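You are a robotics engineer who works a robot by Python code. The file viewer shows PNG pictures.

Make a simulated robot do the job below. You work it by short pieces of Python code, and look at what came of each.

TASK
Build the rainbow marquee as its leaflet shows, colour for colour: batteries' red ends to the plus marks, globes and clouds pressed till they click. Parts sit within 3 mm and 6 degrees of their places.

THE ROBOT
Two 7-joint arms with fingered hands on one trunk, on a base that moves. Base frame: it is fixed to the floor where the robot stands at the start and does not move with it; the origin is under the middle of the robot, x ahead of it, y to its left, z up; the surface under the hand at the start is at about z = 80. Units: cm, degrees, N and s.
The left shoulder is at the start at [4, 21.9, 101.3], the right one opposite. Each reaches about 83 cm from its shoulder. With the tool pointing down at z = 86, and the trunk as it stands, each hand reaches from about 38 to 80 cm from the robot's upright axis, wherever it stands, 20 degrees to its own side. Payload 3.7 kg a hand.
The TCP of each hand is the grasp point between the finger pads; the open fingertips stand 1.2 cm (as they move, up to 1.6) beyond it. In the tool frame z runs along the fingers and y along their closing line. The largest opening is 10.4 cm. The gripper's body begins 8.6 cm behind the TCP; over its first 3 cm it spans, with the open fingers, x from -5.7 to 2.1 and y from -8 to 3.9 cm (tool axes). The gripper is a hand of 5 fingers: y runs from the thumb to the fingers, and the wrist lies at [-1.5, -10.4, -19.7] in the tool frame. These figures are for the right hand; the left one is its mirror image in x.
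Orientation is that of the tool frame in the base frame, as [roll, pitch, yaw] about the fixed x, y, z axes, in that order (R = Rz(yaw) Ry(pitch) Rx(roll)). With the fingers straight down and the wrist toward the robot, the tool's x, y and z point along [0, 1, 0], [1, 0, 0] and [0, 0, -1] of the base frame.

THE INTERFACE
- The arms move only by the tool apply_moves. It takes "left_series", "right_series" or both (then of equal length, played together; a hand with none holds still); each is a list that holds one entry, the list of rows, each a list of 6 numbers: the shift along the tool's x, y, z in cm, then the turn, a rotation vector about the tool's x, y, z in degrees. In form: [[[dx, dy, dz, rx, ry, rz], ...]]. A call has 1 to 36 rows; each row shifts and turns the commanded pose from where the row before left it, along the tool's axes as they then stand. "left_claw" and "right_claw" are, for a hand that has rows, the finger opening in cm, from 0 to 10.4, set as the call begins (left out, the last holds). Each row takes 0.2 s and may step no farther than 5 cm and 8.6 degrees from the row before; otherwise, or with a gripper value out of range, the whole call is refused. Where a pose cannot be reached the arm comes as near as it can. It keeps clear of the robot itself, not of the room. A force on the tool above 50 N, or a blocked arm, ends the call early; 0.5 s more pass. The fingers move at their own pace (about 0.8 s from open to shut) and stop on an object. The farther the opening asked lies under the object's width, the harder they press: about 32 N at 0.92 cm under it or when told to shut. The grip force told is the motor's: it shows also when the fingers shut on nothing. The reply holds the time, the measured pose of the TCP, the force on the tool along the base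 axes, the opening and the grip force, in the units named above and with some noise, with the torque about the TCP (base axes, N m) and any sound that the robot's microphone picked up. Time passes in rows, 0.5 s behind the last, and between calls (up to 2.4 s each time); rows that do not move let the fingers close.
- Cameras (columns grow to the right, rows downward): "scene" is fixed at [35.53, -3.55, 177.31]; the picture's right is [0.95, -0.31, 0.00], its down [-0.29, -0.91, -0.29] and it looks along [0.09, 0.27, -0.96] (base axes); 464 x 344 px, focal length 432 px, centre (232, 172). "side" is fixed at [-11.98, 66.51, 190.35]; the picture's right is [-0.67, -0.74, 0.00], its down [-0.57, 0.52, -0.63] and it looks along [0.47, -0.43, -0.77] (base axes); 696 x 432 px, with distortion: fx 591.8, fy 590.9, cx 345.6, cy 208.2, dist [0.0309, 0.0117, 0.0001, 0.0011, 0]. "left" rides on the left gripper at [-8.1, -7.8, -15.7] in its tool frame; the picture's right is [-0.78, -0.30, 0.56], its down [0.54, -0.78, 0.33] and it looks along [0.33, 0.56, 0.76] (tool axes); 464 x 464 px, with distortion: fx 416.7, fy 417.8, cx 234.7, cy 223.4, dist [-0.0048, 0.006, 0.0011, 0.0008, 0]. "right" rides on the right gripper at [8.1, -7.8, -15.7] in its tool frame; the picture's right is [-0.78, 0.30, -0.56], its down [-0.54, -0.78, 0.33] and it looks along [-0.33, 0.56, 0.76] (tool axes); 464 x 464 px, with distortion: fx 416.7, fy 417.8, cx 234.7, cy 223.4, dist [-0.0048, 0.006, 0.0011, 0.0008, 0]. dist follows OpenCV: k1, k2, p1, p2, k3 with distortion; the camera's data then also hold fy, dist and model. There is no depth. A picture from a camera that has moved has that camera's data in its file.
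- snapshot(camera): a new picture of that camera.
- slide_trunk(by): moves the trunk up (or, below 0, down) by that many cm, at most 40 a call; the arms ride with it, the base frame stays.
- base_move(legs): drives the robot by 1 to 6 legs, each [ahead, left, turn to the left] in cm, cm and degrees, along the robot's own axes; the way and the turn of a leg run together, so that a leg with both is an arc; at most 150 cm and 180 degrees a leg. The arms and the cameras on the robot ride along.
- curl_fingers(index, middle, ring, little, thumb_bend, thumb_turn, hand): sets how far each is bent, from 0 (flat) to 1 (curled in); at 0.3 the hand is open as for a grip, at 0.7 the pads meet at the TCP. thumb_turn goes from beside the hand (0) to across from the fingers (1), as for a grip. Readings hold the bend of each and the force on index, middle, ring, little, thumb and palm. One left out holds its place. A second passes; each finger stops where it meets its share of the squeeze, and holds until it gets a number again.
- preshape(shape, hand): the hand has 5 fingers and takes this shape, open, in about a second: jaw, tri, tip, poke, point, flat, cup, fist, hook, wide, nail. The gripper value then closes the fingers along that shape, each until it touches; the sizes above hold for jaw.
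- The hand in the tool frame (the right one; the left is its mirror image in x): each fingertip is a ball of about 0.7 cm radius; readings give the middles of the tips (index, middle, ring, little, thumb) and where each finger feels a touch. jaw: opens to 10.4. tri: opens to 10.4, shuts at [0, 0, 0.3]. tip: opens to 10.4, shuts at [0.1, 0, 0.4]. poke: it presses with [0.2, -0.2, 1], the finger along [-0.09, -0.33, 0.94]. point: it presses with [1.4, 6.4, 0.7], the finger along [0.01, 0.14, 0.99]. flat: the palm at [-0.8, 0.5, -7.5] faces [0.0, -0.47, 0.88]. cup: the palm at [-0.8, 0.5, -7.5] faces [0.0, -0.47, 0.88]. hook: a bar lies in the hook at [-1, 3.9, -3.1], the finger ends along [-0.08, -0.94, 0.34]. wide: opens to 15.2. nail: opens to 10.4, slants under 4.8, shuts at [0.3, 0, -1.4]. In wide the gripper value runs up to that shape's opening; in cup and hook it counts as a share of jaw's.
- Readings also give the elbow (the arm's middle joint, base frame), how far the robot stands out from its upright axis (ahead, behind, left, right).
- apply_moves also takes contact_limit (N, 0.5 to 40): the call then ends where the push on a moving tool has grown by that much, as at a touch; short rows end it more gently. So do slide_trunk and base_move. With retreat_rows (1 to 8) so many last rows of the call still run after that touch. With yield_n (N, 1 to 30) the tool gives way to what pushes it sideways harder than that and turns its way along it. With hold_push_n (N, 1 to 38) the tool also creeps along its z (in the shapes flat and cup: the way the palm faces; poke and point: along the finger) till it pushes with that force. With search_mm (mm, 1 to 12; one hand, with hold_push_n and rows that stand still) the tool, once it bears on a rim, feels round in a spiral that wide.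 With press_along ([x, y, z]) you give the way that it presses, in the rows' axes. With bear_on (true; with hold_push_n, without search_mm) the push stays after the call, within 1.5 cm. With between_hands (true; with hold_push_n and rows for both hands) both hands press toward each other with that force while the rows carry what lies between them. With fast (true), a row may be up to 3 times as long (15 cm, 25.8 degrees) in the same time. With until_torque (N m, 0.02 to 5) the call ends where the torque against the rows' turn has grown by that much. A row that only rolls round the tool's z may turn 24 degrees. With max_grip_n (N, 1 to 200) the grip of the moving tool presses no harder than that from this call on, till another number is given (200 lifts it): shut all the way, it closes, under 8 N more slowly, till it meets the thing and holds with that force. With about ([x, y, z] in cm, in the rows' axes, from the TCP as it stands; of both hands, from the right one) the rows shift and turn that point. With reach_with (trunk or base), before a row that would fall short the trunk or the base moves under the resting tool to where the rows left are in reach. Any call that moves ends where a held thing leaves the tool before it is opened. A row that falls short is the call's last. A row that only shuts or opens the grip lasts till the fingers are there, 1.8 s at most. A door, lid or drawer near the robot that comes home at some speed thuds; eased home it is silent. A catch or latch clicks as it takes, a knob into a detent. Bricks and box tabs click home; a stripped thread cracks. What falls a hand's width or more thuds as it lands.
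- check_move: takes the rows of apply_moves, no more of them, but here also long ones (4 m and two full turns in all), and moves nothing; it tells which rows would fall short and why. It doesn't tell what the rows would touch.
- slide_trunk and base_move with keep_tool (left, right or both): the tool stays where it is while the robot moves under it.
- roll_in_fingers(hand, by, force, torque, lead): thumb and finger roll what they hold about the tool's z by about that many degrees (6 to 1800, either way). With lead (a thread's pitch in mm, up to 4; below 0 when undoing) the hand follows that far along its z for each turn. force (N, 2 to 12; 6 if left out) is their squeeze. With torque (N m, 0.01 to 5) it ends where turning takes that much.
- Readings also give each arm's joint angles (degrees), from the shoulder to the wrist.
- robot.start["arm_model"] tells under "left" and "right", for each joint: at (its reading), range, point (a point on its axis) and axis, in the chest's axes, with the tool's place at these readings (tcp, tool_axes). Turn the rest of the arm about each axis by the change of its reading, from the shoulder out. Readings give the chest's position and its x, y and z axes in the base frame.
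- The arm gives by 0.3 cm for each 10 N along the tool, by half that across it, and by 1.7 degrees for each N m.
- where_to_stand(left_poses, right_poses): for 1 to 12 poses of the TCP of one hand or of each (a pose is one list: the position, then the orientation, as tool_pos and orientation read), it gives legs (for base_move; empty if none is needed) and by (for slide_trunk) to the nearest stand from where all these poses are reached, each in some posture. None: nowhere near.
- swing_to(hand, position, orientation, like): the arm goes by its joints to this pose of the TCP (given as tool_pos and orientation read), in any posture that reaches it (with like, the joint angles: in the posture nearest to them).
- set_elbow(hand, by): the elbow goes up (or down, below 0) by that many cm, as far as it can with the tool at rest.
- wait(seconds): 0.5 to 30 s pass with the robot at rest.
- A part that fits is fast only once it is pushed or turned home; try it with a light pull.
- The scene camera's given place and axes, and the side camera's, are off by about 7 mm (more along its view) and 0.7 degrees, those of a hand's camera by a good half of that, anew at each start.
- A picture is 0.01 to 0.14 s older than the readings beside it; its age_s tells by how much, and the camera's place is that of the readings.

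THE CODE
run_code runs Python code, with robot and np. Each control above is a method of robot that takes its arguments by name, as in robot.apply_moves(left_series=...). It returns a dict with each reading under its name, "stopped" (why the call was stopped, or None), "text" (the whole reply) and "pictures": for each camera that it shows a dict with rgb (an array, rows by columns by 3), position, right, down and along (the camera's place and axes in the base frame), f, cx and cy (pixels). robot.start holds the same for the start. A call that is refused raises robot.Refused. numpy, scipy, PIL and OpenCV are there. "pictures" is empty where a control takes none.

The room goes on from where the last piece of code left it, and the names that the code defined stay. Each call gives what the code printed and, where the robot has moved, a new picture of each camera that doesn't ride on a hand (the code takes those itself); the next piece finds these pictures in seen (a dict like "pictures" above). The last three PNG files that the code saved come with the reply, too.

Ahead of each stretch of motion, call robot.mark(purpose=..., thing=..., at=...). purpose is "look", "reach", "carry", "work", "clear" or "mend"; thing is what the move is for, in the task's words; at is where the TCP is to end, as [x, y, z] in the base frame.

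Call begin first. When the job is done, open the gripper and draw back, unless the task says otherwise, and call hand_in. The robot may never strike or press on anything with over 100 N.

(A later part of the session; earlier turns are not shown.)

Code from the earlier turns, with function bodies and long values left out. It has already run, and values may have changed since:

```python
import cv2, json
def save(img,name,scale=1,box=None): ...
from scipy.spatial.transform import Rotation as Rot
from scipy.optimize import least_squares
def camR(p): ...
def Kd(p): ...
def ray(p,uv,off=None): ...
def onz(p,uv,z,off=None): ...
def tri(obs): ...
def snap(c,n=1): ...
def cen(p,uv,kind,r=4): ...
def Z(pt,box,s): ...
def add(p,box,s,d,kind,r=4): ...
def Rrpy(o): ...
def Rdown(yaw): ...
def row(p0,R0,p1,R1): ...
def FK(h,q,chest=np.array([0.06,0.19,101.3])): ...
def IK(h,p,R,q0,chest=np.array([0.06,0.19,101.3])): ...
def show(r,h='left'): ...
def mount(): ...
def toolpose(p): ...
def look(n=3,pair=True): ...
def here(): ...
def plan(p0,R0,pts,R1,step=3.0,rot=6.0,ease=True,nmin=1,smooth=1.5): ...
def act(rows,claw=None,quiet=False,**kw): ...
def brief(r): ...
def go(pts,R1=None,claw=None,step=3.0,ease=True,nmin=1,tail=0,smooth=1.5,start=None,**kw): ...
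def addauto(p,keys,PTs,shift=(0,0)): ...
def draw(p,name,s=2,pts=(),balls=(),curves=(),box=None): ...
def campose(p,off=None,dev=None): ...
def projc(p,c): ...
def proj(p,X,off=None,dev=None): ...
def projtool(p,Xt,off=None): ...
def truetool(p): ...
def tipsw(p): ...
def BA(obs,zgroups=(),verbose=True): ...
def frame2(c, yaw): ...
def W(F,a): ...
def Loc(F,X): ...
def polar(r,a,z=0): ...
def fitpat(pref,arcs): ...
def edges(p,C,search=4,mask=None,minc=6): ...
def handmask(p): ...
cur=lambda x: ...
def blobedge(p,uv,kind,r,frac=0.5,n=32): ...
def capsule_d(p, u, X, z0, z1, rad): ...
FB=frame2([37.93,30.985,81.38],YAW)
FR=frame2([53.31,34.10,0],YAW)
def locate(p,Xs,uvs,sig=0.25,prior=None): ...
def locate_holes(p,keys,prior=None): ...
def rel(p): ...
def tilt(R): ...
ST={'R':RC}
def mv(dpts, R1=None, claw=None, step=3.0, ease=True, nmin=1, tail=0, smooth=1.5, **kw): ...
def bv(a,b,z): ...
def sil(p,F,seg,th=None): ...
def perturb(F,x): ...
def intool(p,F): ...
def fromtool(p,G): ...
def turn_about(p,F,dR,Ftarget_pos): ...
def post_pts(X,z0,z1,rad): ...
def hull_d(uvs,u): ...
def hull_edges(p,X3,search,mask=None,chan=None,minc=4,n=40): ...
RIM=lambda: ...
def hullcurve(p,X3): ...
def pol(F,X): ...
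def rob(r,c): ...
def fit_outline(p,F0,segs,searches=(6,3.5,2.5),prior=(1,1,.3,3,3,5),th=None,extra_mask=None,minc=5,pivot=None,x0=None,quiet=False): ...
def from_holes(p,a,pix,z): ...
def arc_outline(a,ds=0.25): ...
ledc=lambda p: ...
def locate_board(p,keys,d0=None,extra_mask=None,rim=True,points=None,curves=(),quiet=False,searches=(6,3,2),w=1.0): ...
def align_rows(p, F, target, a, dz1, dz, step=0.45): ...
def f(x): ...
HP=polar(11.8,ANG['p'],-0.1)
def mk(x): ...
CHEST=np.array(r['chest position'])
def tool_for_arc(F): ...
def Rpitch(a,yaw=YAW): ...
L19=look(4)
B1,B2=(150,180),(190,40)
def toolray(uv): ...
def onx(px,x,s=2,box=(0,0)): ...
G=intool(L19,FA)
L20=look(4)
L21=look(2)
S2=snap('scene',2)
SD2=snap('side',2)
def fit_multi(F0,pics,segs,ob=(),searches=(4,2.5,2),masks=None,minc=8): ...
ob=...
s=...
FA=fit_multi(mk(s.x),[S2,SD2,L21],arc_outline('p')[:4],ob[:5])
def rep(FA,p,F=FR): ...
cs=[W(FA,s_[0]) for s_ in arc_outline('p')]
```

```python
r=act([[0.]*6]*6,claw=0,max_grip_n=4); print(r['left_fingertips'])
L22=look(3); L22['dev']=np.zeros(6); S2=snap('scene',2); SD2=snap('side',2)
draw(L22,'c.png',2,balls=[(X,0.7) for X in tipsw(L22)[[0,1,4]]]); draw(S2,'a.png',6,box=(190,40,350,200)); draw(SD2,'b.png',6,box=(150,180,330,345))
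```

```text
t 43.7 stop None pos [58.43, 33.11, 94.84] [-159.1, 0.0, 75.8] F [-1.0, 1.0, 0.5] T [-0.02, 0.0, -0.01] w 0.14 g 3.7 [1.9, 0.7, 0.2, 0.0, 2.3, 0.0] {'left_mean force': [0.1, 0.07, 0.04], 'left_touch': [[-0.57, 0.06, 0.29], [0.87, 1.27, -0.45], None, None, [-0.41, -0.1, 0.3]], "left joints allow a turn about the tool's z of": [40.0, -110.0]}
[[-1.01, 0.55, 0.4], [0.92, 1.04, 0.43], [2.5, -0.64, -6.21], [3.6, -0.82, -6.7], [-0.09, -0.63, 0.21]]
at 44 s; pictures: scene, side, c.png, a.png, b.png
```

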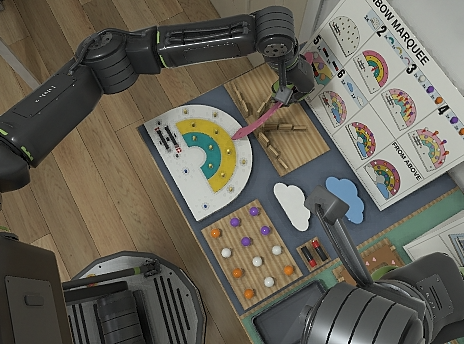

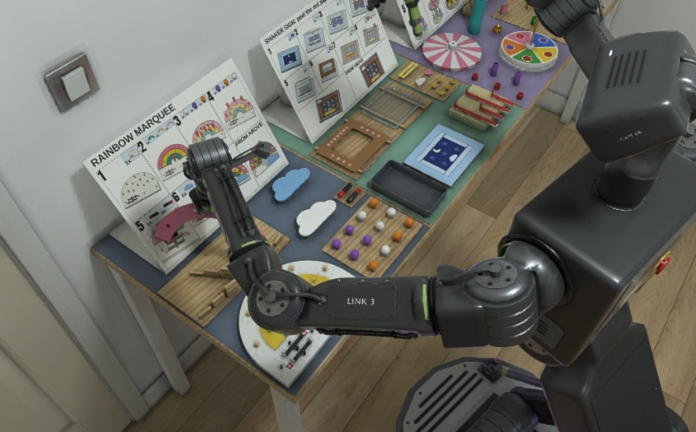

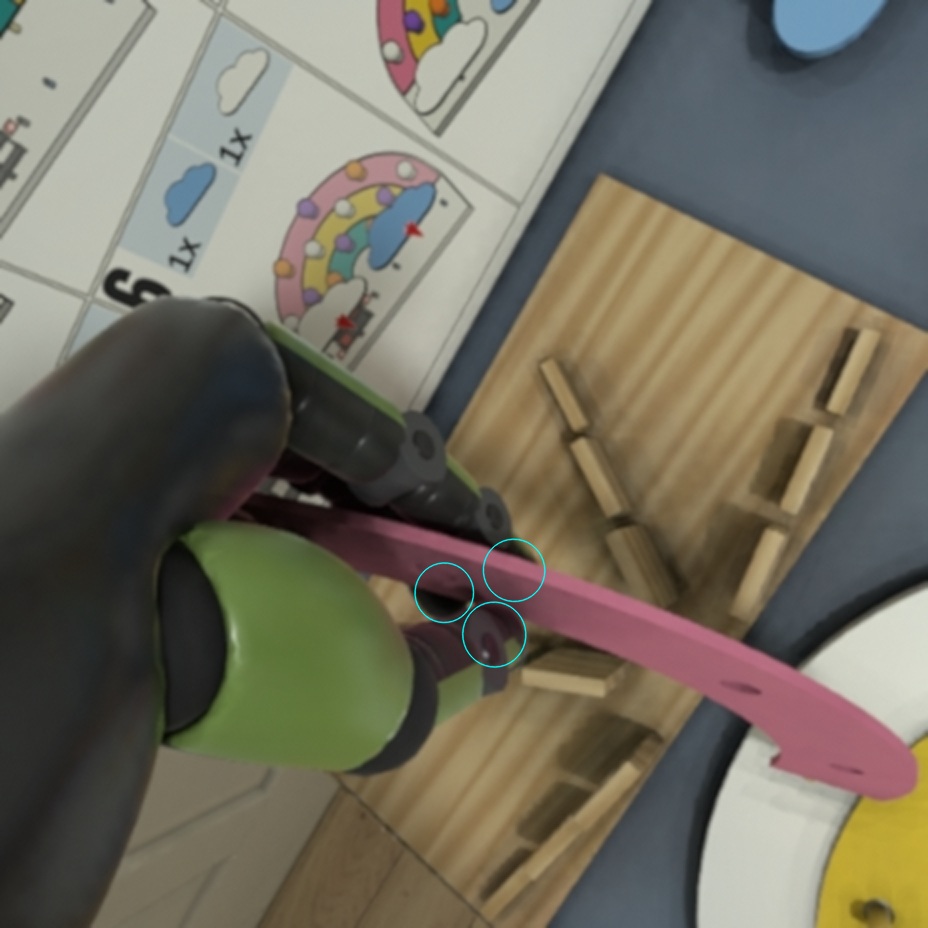

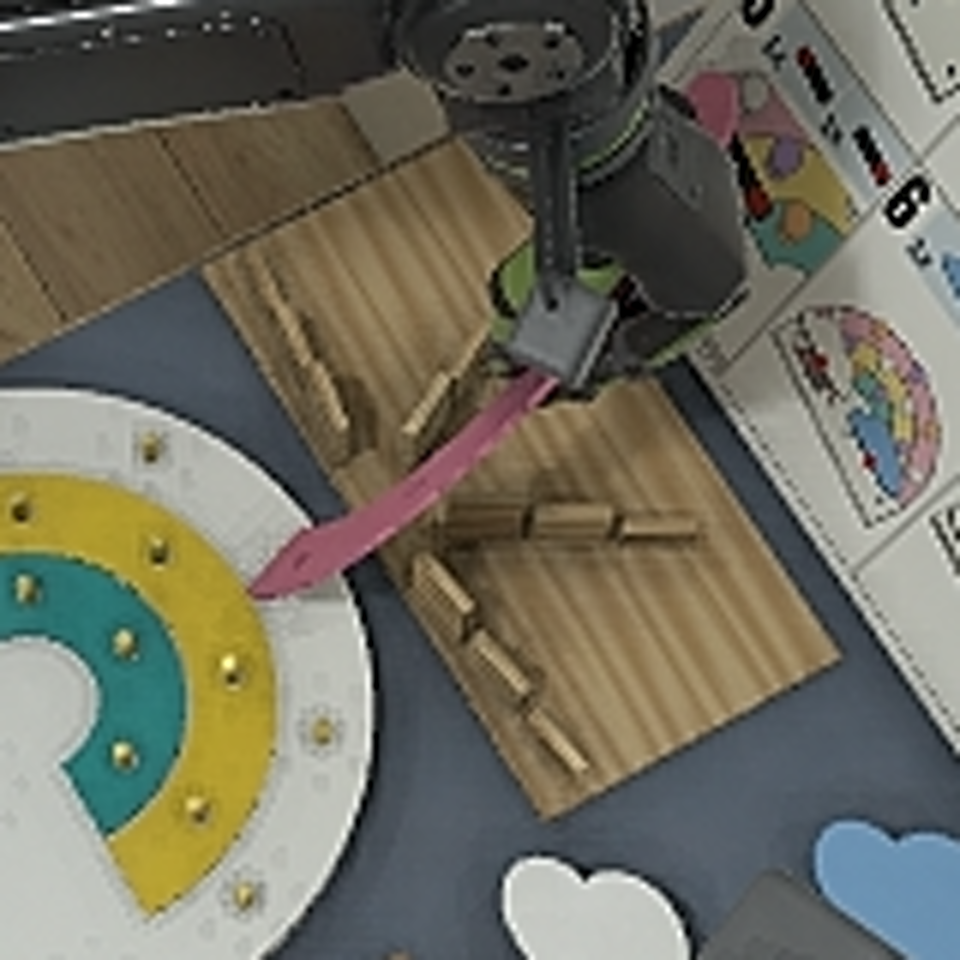

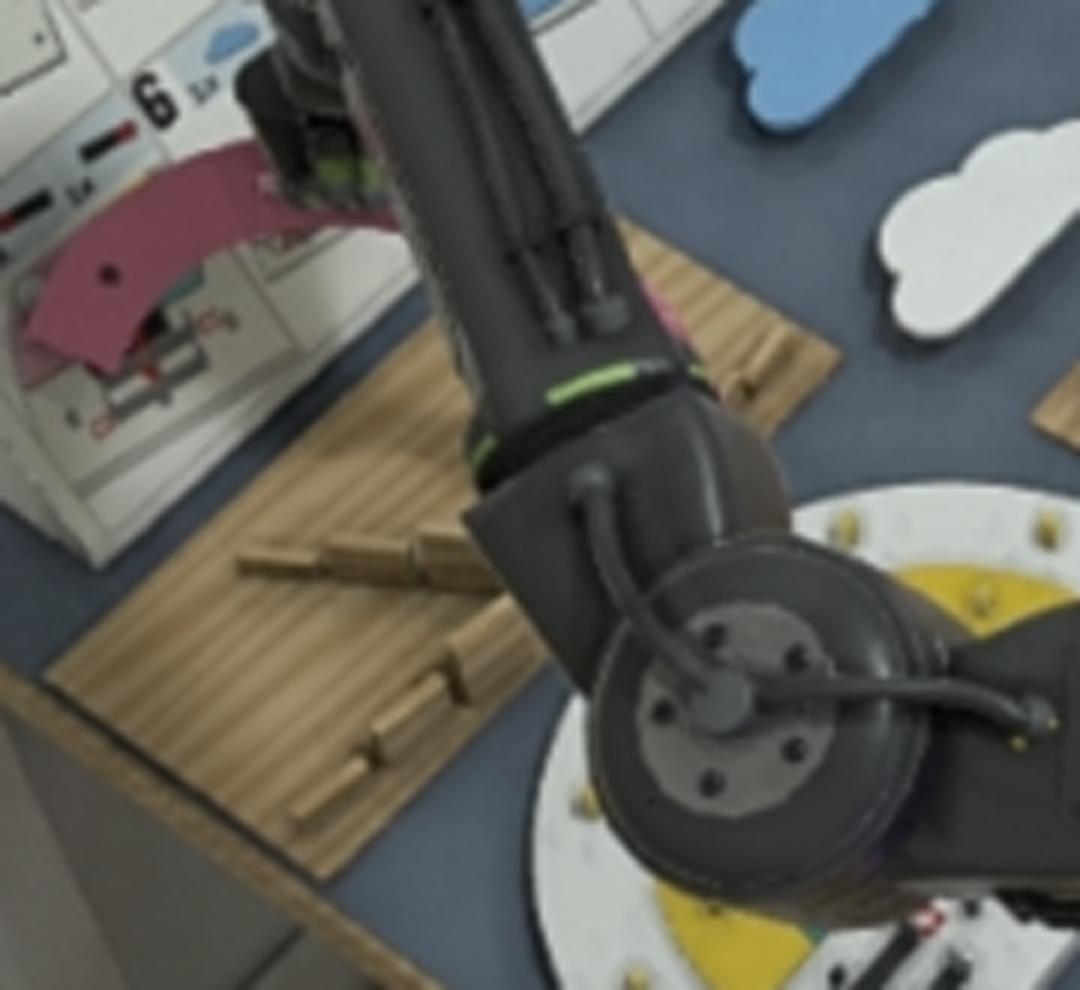

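```python
ob=[(SD2,HP[0],Z((109,273),B1,6)),(SD2,HP[1],Z((265,183),B1,6)),(SD2,[-13.55,0,0],Z((24,333),B1,6)),(SD2,[-10.05,0,0],Z((110,377),B1,6)),
(S2,[13.55,0,0],Z((247,596),B2,6)),(S2,[10.05,0,0],Z((303,528),B2,6)),(S2,HP[4],Z((300,560),B2,6)),(L22,[10.05,0,0],Z((770,763),(0,0),2)),(L22,HP[3],Z((741,688),(0,0),2)),(L22,HP[4],Z((846,769),(0,0),2))]
s=least_squares(lambda x:np.concatenate([proj(p,W(mk(x),a))[0]-u for p,a,u in ob]),np.r_[FA[1],Rot.from_matrix(FA[0]@FR[0].T).as_rotvec()],loss='soft_l1'); print(s.fun.round(1))
FA=fit_multi(mk(s.x),[S2,SD2,L22],arc_outline('p')[:4],ob)
rep(FA,L22)
t,R=truetool(L22); print(Loc(FA,t+np.array([[-0.57,0.06,0.29],[0.87,1.27,-0.45],[-0.41,-0.1,0.3]])@R.T))
cs=[W(FA,s_[0]) for s_ in arc_outline('p')]
draw(L22,'c.png',2,curves=cs); draw(S2,'a.png',5,box=(190,40,350,200),curves=cs); draw(SD2,'b.png',5,box=(150,180,330,345),curves=cs)
```

```text
[ 0.3  0.4  0.1  0.4  0.1  0.2  1.1 -0.6 -0.  -0.5  0.3 -0.3  0.9  0.  -0.7  1.  -0.2  0.3  0.8 -1.5]
multi [('scene', 118), ('scene', 55), ('scene', 14), ('scene', 5), ('side', 52), ('side', 45), ('side', 12), ('left', 75), ('left', 51), ('left', 14)] 0.21 [ 0.07 -0.06 -0.18  0.96  0.38 -0.15]
centre [[-3.4   6.6  85.91]] axes
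 [[ 0.29  0.51 -0.81]
 [-0.92 -0.08 -0.38]
 [-0.25  0.86  0.45]]
corners [[-7.3, 19.11, 89.36], [-6.29, 15.88, 88.47], [-0.5, -2.68, 83.36], [0.51, -5.91, 82.47], [1.76, 5.84, 94.51], [3.55, 5.58, 97.5]]
axes in tool
 [[-0.66 -0.49  0.57]
 [-0.57 -0.16 -0.8 ]
 [ 0.49 -0.85 -0.17]] TCP [[ 2.05  4.92 94.64]] tips in arc frame [[1.45, 10.45, -0.92], [-0.09, 9.39, -0.22], [-3.43, 14.55, 3.18], [-4.29, 14.46, 4.04], [1.42, 10.35, 0.59]]
[[ 1.38 10.41 -0.25]
 [-0.62 10.13 -0.28]
 [ 1.37 10.34 -0.04]]
at 44 s; pictures: c.png, a.png, b.png
```

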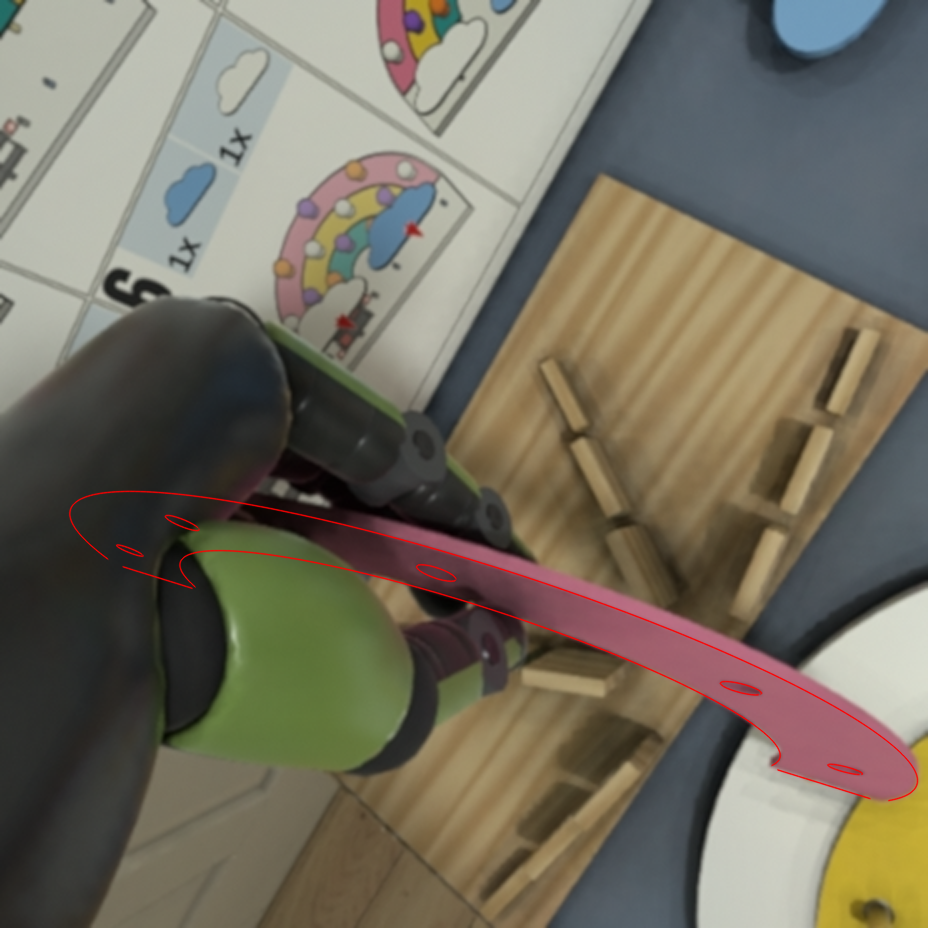

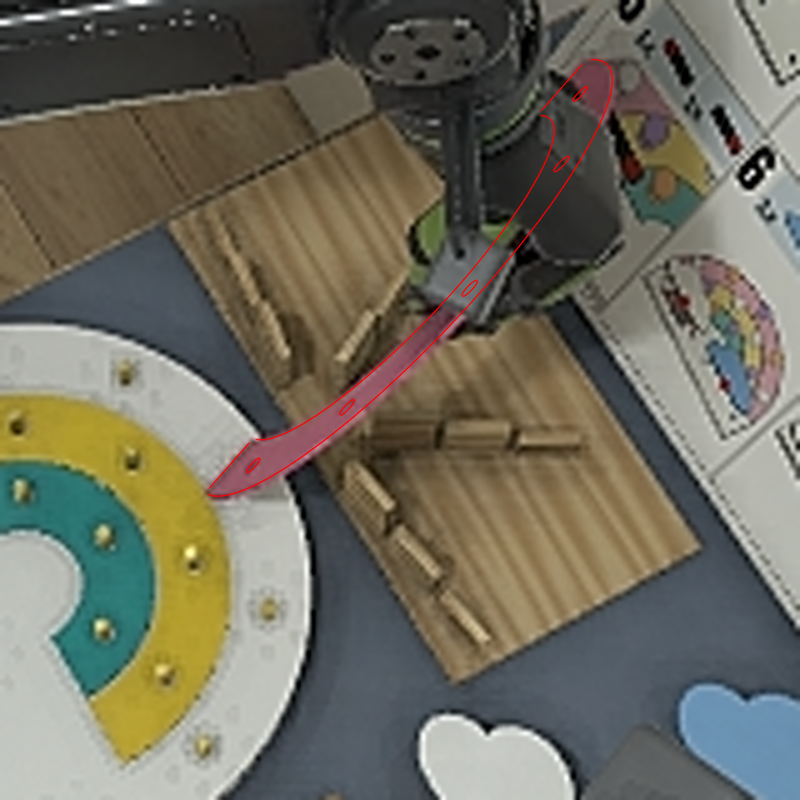

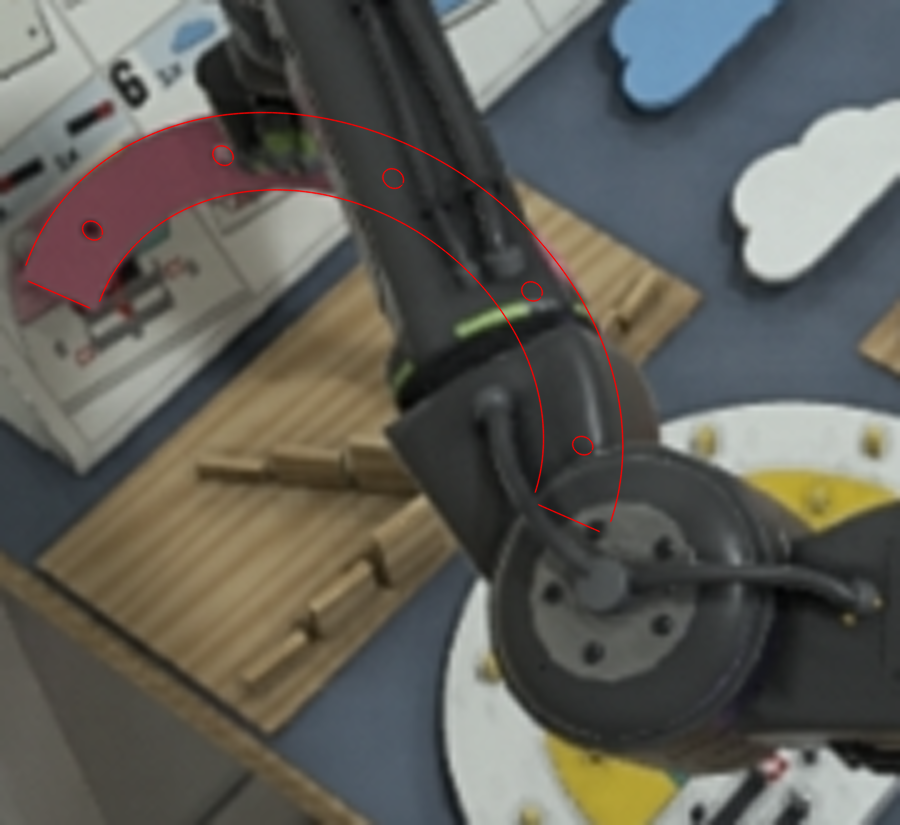

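```python
G=intool(L22,FA)
def arcframe(theta,a=0,b=0,z=0,base=None):
    base=base or FB; c,s_=np.cos(np.radians(theta)),np.sin(np.radians(theta))
    return (base[0]@np.array([[1,0,0],[0,c,-s_],[0,s_,c]]),W(base,[a,b,z])[0])
def toolfor(F,G): R=F[0]@G[0].T; return F[1]-R@G[1],R
t0,R0=truetool(L22)
t2,R2=toolfor(arcframe(80,0,0.2,3.4),G); t3,_=toolfor(arcframe(80,0,0.2,1.0),G)
t1=t0+[0,0,2.4]
rows=plan(t0,R0,[t1],R0,step=1.2,ease=False)+plan(t1,R0,[t2],R2,step=2.0,rot=6.5)+plan(t2,R2,[t3],R2,step=1.3)
def walk(t,R,rows):
    out=[]
    for w in rows:
        t=t+R@np.array(w[:3]); R=R@Rot.from_rotvec(np.radians(w[3:])).as_matrix(); out.append((t,R))
    return out
OUT=np.vstack([polar(13.55,np.linspace(0,180,19)),polar(10.05,[0,180])])
for t,R in walk(t0,R0,rows):
    X=Loc(FR,W((R@G[0],t+R@G[1]),OUT)); print(X[:,2].min().round(1),(15.8+(X[:,2]-80.3)/1.775-X[:,1]).min().round(1),end=' | ')
print(len(rows)); print(robot.check_move(left_series=[rows])['text'])
print(IK('left',t3,R2,np.array(r['left_joint angles']),CHEST))
```

```text
83.3 2.2 | 84.1 2.7 | 84.9 3.1 | 84.8 4.0 | 84.6 5.2 | 84.5 6.6 | 84.3 8.5 | 84.1 10.5 | 84.0 12.9 | 84.0 15.4 | 83.9 18.0 | 84.0 20.7 | 84.0 23.3 | 84.2 25.7 | 84.3 28.0 | 84.4 29.9 | 84.6 31.6 | 84.7 32.9 | 84.8 33.8 | 84.1 33.4 | 83.1 32.8 | 82.4 32.5 | 22
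every row is in reach
left fingertips at the last pose, as now bent (base frame): [[40.9, 30.1, 92.6], [39.9, 31.4, 91.7], [36.8, 34.3, 97.3], [35.9, 35.0, 97.3], [39.5, 29.9, 92.7]]
(array([ 45.79,  83.48, -59.87, 131.42,  52.63, -66.55, 113.64]), np.float64(0.0005649398411438785))
at 44 s; pictures: scene, side
```

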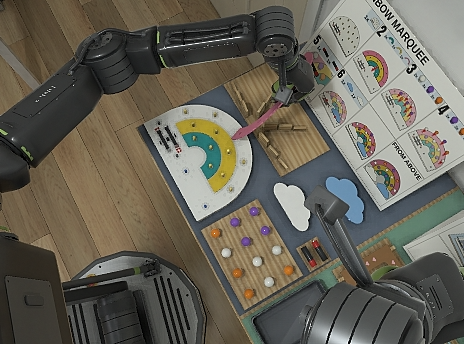

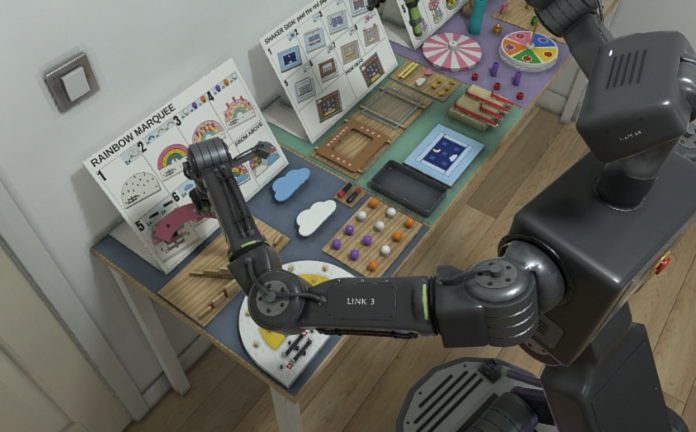

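```python
t2,R2=toolfor(arcframe(80,0,0.2,3.6),G); t3,_=toolfor(arcframe(80,0,0.2,2.2),G); t1=t0+[0,0,3.0]
rows=plan(t0,R0,[t1],R0,step=1.2,ease=False)+plan(t1,R0,[t2],R2,step=2.0,rot=6.5)+plan(t2,R2,[t3],R2,step=1.0)
robot.mark(purpose='mend',thing='pink arc',at=list(t3))
r=act(rows); ST['R']=ST['R']@R0.T@R2; print(r['left_fingertips'])
L23=look(3); L23['dev']=np.zeros(6); S2=snap('scene',3); SD2=snap('side',3)
FA=fromtool(L23,G); cs=[W(FA,s_[0]) for s_ in arc_outline('p')]
B2=(120,70); B1=(200,220)
draw(L23,'c.png',2,curves=cs); draw(S2,'a.png',6,box=B2+(280,235),curves=cs); draw(SD2,'b.png',6,box=B1+(390,400),curves=cs)
```

```text
t 48.1 stop None pos [39.76, 30.36, 93.72] [-160.8, 22.8, 145.7] F [0.3, 0.5, -0.9] T [0.01, 0.0, -0.03] w 0.05 g 3.6 [3.0, 0.6, 0.2, 0.1, 3.3, 0.1] {'left_touch': [[-0.48, 0.13, 0.28], [0.9, 1.26, -0.54], None, None, [-0.25, -0.07, 0.42]], "left joints allow a turn about the tool's z of": [50.0, -80.0]}
[[-0.81, 0.47, 0.35], [0.92, 1.04, 0.43], [2.5, -0.64, -6.21], [3.72, -0.64, -6.8], [0.1, -0.57, 0.28]]
at 48 s; pictures: scene, side, c.png, a.png, b.png
```

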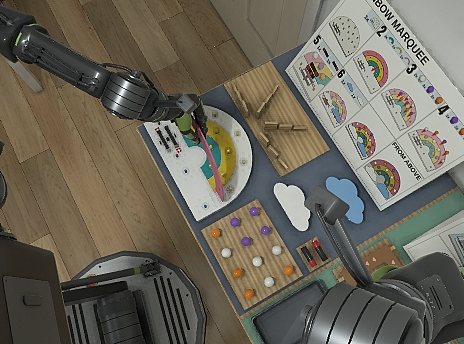

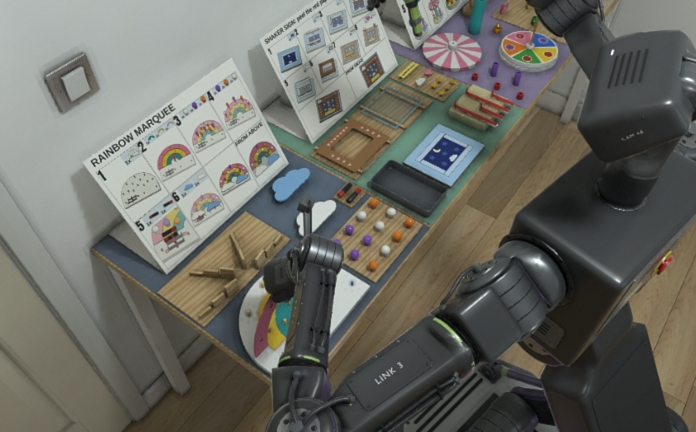

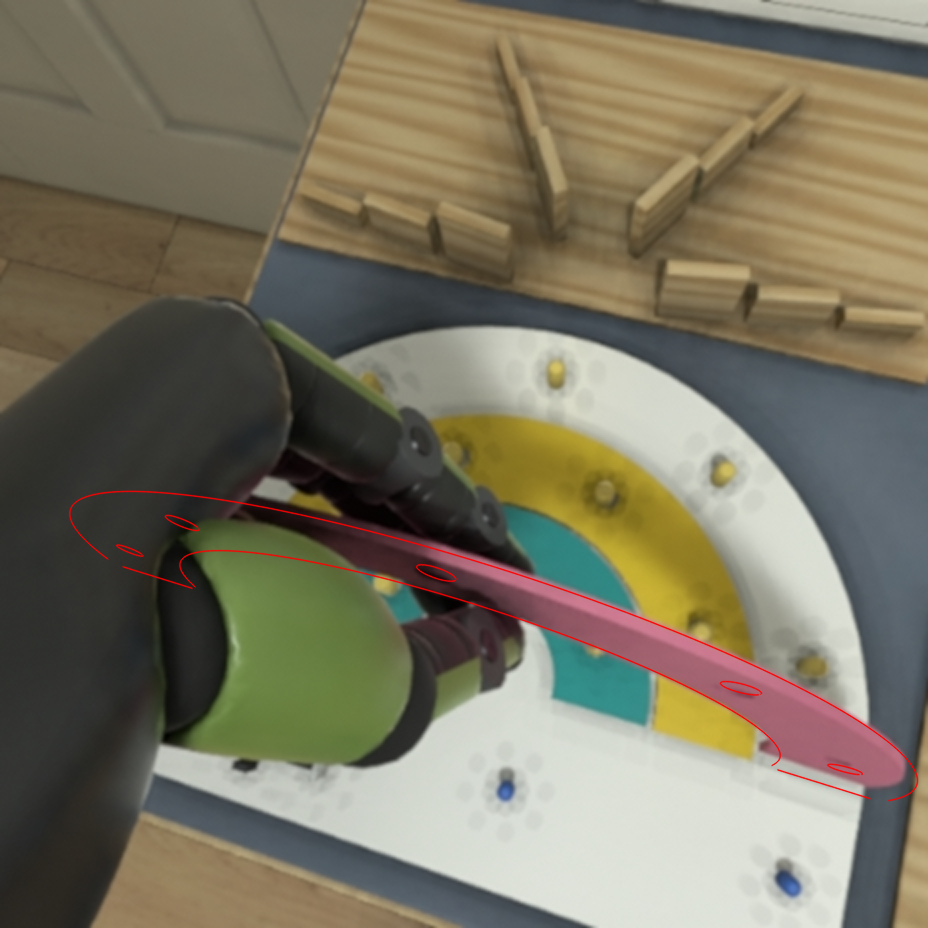

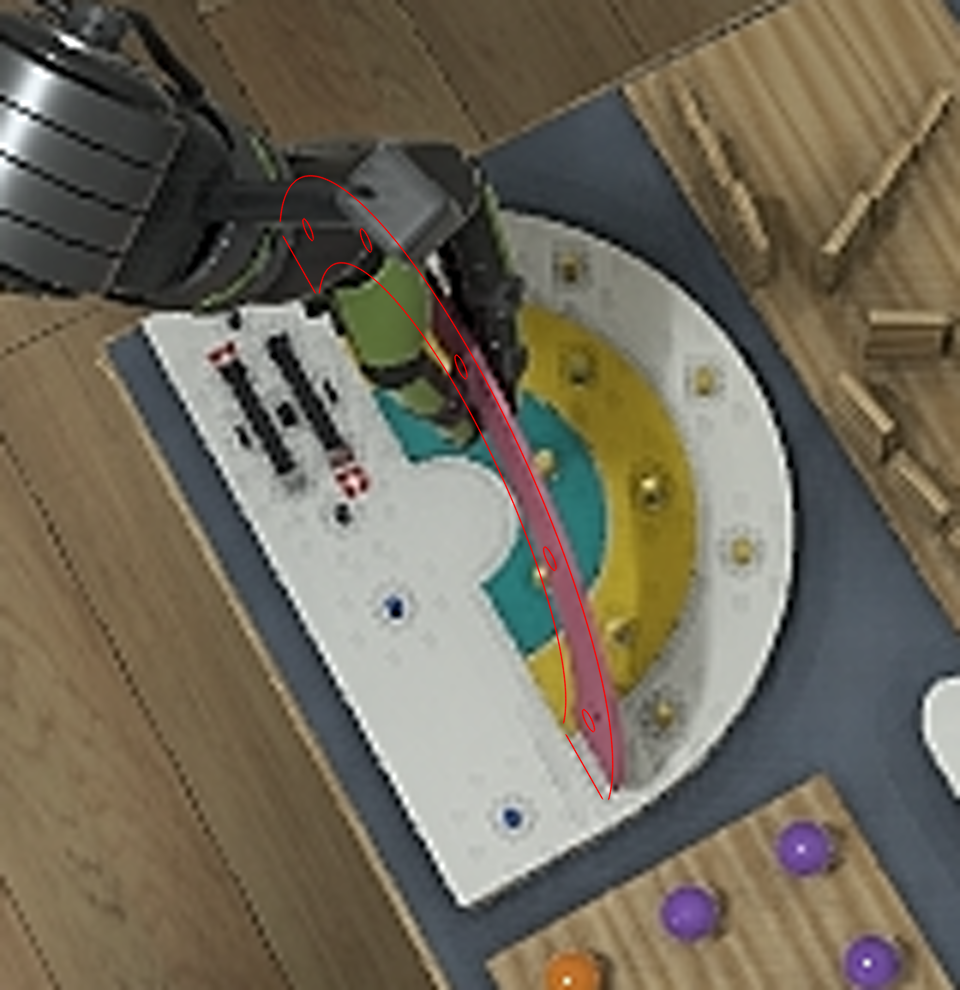

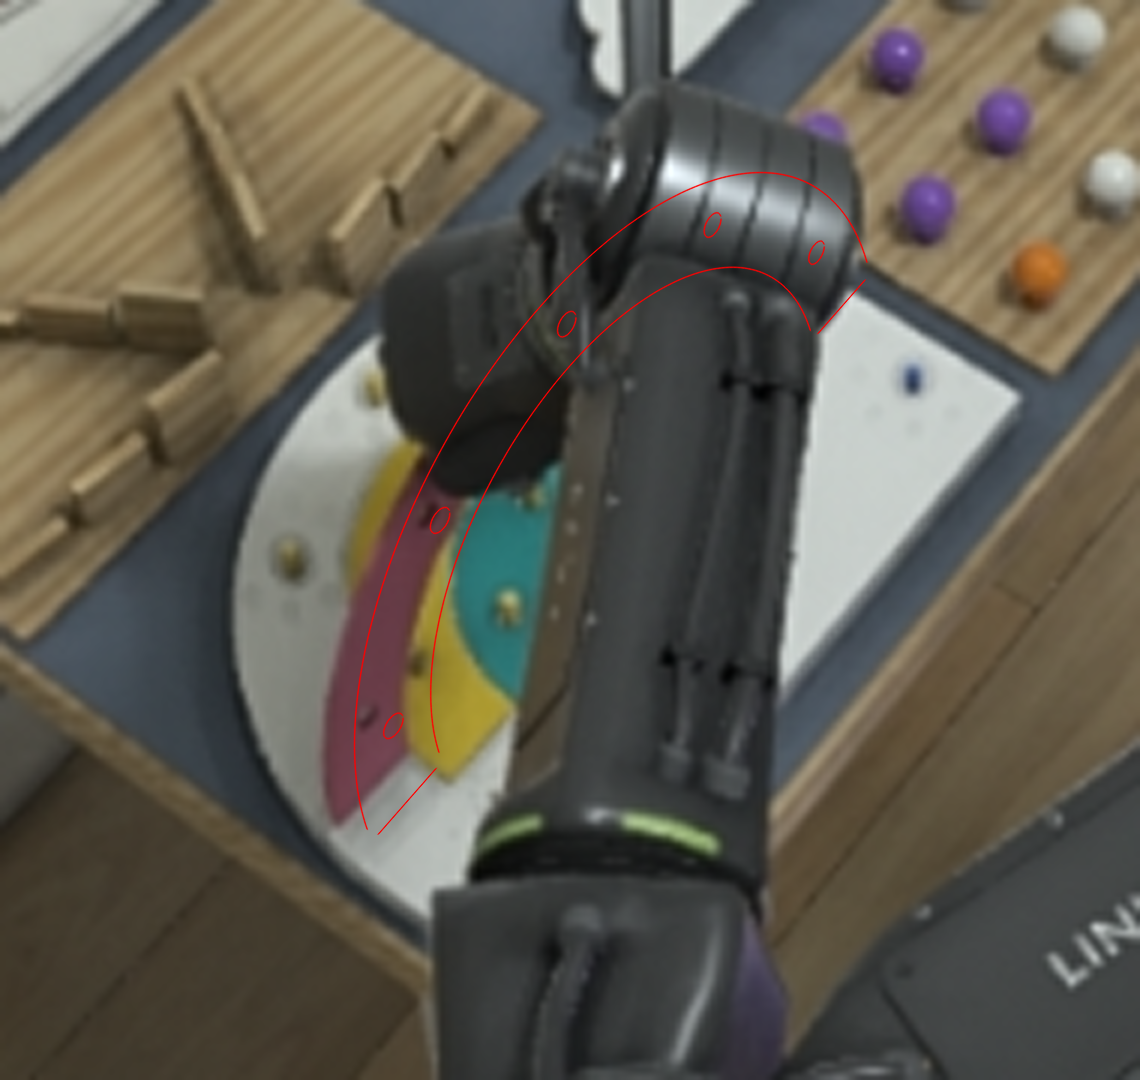

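```python
pm=lambda p:cv2.dilate(((p['rgbf'][...,0]-p['rgbf'][...,1]>25)&(p['rgbf'][...,2]-p['rgbf'][...,1]>3)).astype(np.uint8),np.ones((9,9),np.uint8))
locate_board(L23,['p2','p3','p4'],extra_mask=pm(L23))
ob=[(SD2,HP[0],Z((366,717),B1,6)),(SD2,HP[1],Z((428,515),B1,6)),(SD2,[-13.55,0,0],Z((338,828),B1,6)),(SD2,[-10.05,0,0],Z((408,757),B1,6)),
(S2,[13.55,0,0],Z((615,790),B2,6)),(S2,HP[4],Z((597,716),B2,6)),(L23,[10.05,0,0],Z((760,748),(0,0),2))]
s=least_squares(lambda x:np.concatenate([proj(p,W(mk(x),a))[0]-u for p,a,u in ob]+[W(mk(x),[1.4,10.4,0])[0]-W(FA,[1.4,10.4,0])[0]]),np.r_[FA[1],Rot.from_matrix(FA[0]@FR[0].T).as_rotvec()],loss='soft_l1'); print(s.fun.round(1))
FA=fit_multi(mk(s.x),[S2,SD2,L23],arc_outline('p')[:4],ob)
rep(FA,L23,FB)
cs=[W(FA,s_[0]) for s_ in arc_outline('p')]
draw(L23,'c.png',2,curves=cs); draw(S2,'a.png',5,box=B2+(280,235),curves=cs); draw(SD2,'b.png',5,box=B1+(390,400),curves=cs)
```

```text
board fit ['p2', 'p3', 'p4'] [90] med 0.09 dev [ 0.14  0.07  0.09  0.01 -0.24  0.09]
[ 0.  -0.3 -0.1  0.5  0.1 -0.   0.6 -1.3  0.3  0.8 -0.1 -0.7 -0.3 -0.   0.   0.1 -0.1]
multi [('scene', 83), ('scene', 63), ('scene', 13), ('side', 51), ('side', 37), ('side', 14), ('left', 75), ('left', 50), ('left', 14)] 0.15 [0.04 0.05 0.1  0.11 1.1  0.12]
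centre [[-0.32  0.71  2.05]] axes
 [[ 1.    0.01 -0.02]
 [-0.02  0.12 -0.99]
 [-0.01  0.99  0.12]]
corners [[-13.86, 1.04, 2.18], [-10.37, 0.95, 2.15], [9.73, 0.47, 1.94], [13.23, 0.38, 1.91], [-0.19, 1.87, 12.03], [-0.15, 2.27, 15.5]]
axes in tool
 [[-0.64 -0.47  0.61]
 [-0.58 -0.22 -0.78]
 [ 0.5  -0.86 -0.13]] TCP [[ 0.84  1.72 12.51]] tips in arc frame [[1.45, 10.51, -0.73], [0.05, 9.5, -0.13], [-3.31, 14.8, 3.04], [-4.38, 14.73, 3.86], [1.44, 10.37, 0.65]]
at 48 s; pictures: c.png, a.png, b.png
```

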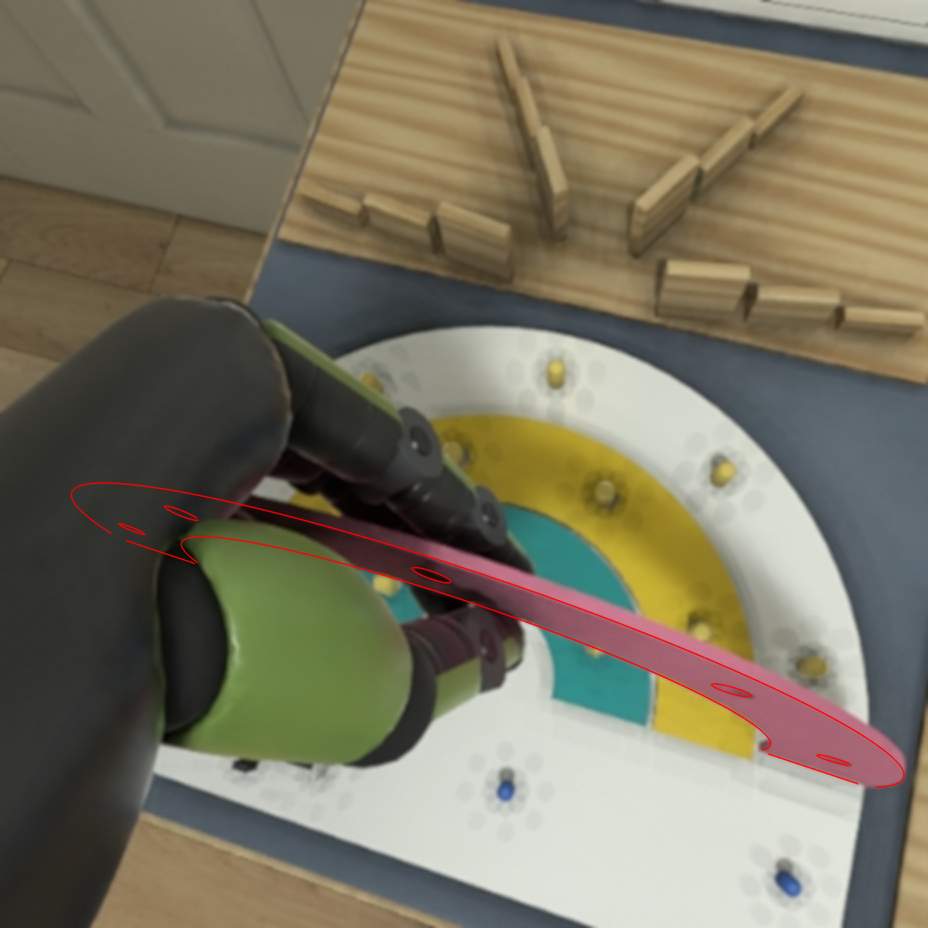

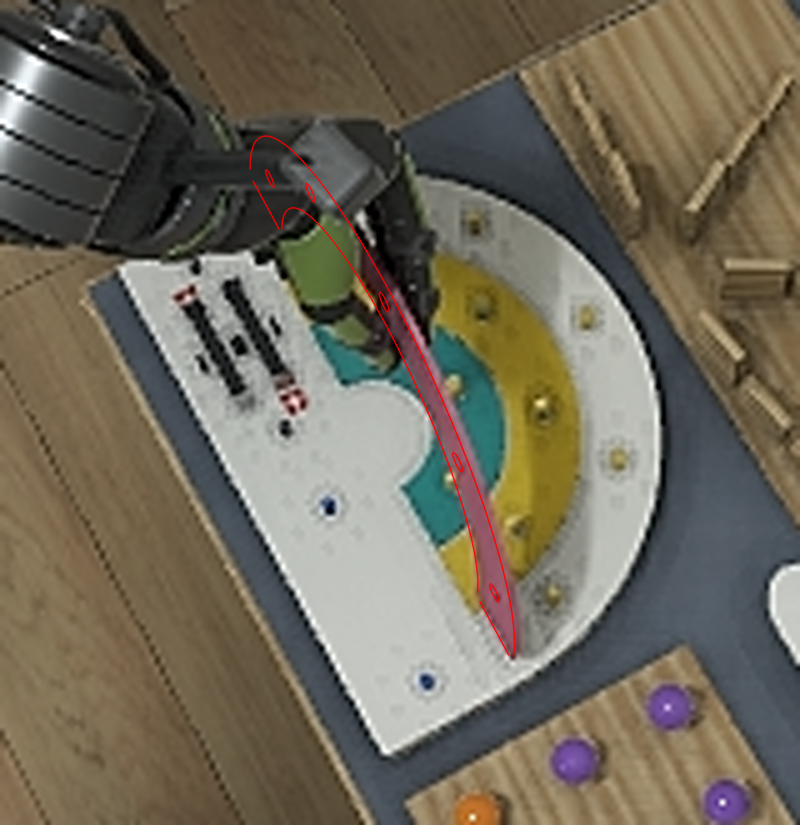

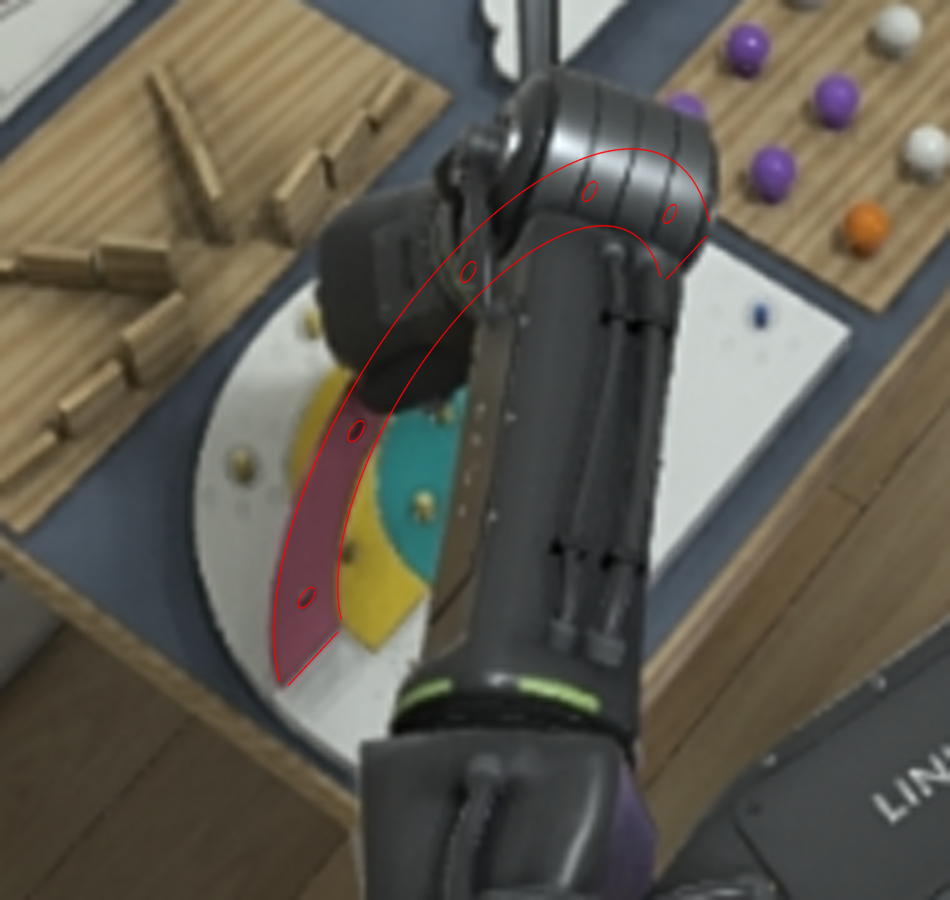

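```python
G=intool(L23,FA); t0,R0=truetool(L23)
ta,Ra=toolfor(arcframe(82,0.05,-0.15,0.8),G); tb,_=toolfor(arcframe(82,0.05,-0.15,0.0),G)
rows=plan(t0,R0,[ta],Ra,step=0.5,ease=False)+plan(ta,Ra,[tb],Ra,step=0.3,ease=False)
r=act(rows,contact_limit=3); ST['R']=ST['R']@R0.T@Ra; print(r['left_fingertips'])
def measure_arc(G,d0,keys=('p2','p3','p4'),pics=True,searches=(5,3,2)):
    global S2,SD2
    p=look(3); S2=snap('scene',3); SD2=snap('side',3)
    locate_board(p,keys,d0,extra_mask=pm(p))
    F=fit_multi(fromtool(p,G) if len(G)==2 else G[:2],[S2,SD2,p],arc_outline('p')[:4],searches=searches); rep(F,p,FB)
    cs=[W(F,s_[0]) for s_ in arc_outline('p')]
    draw(p,'c.png',2,curves=cs); draw(S2,'a.png',5,box=B2+(280,235),curves=cs); draw(SD2,'b.png',5,box=B1+(390,400),curves=cs)
    return p,F
L24,FA=measure_arc(G,L23['dev'])
```

```text
t 49.8 stop None pos [39.23, 30.09, 91.92] [-159.3, 22.4, 147.6] F [0.6, -0.1, 0.1] T [0.0, 0.01, 0.01] w 0.01 g 4.1 [2.5, 0.8, 0.3, 0.0, 3.0, 0.1] {'left_touch': [[-0.55, 0.0, 0.32], [0.79, 1.28, -0.49], None, None, [-0.37, -0.15, 0.35]], "left joints allow a turn about the tool's z of": [50.0, -80.0]}
[[-0.92, 0.46, 0.42], [0.92, 1.04, 0.43], [2.5, -0.64, -6.21], [3.72, -0.64, -6.8], [0.04, -0.65, 0.33]]
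board fit ['p2', 'p3', 'p4'] [99] med 0.07 dev [ 0.17  0.12  0.09  0.03 -0.25  0.1 ]
multi [('scene', 79), ('scene', 57), ('scene', 14), ('side', 47), ('side', 40), ('side', 14), ('left', 75), ('left', 47), ('left', 14)] 0.14 [ 0.   -0.02  0.11  0.39  0.8   0.69]
centre [[ 0.01 -0.18  0.22]] axes
 [[ 1.    0.01  0.01]
 [ 0.01  0.15 -0.99]
 [-0.01  0.99  0.15]]
corners [[-13.54, -0.31, 0.36], [-10.04, -0.27, 0.32], [10.06, -0.08, 0.11], [13.56, -0.05, 0.07], [0.1, 1.32, 10.15], [0.13, 1.84, 13.61]]
axes in tool
 [[-0.64 -0.48  0.59]
 [-0.57 -0.21 -0.79]
 [ 0.51 -0.85 -0.14]] TCP [[ 1.09  1.18 10.54]] tips in arc frame [[1.52, 10.41, -0.76], [0.01, 9.39, -0.13], [-3.42, 14.63, 3.06], [-4.51, 14.54, 3.87], [1.5, 10.26, 0.7]]
at 50 s; pictures: scene, side, c.png, a.png, b.png
```

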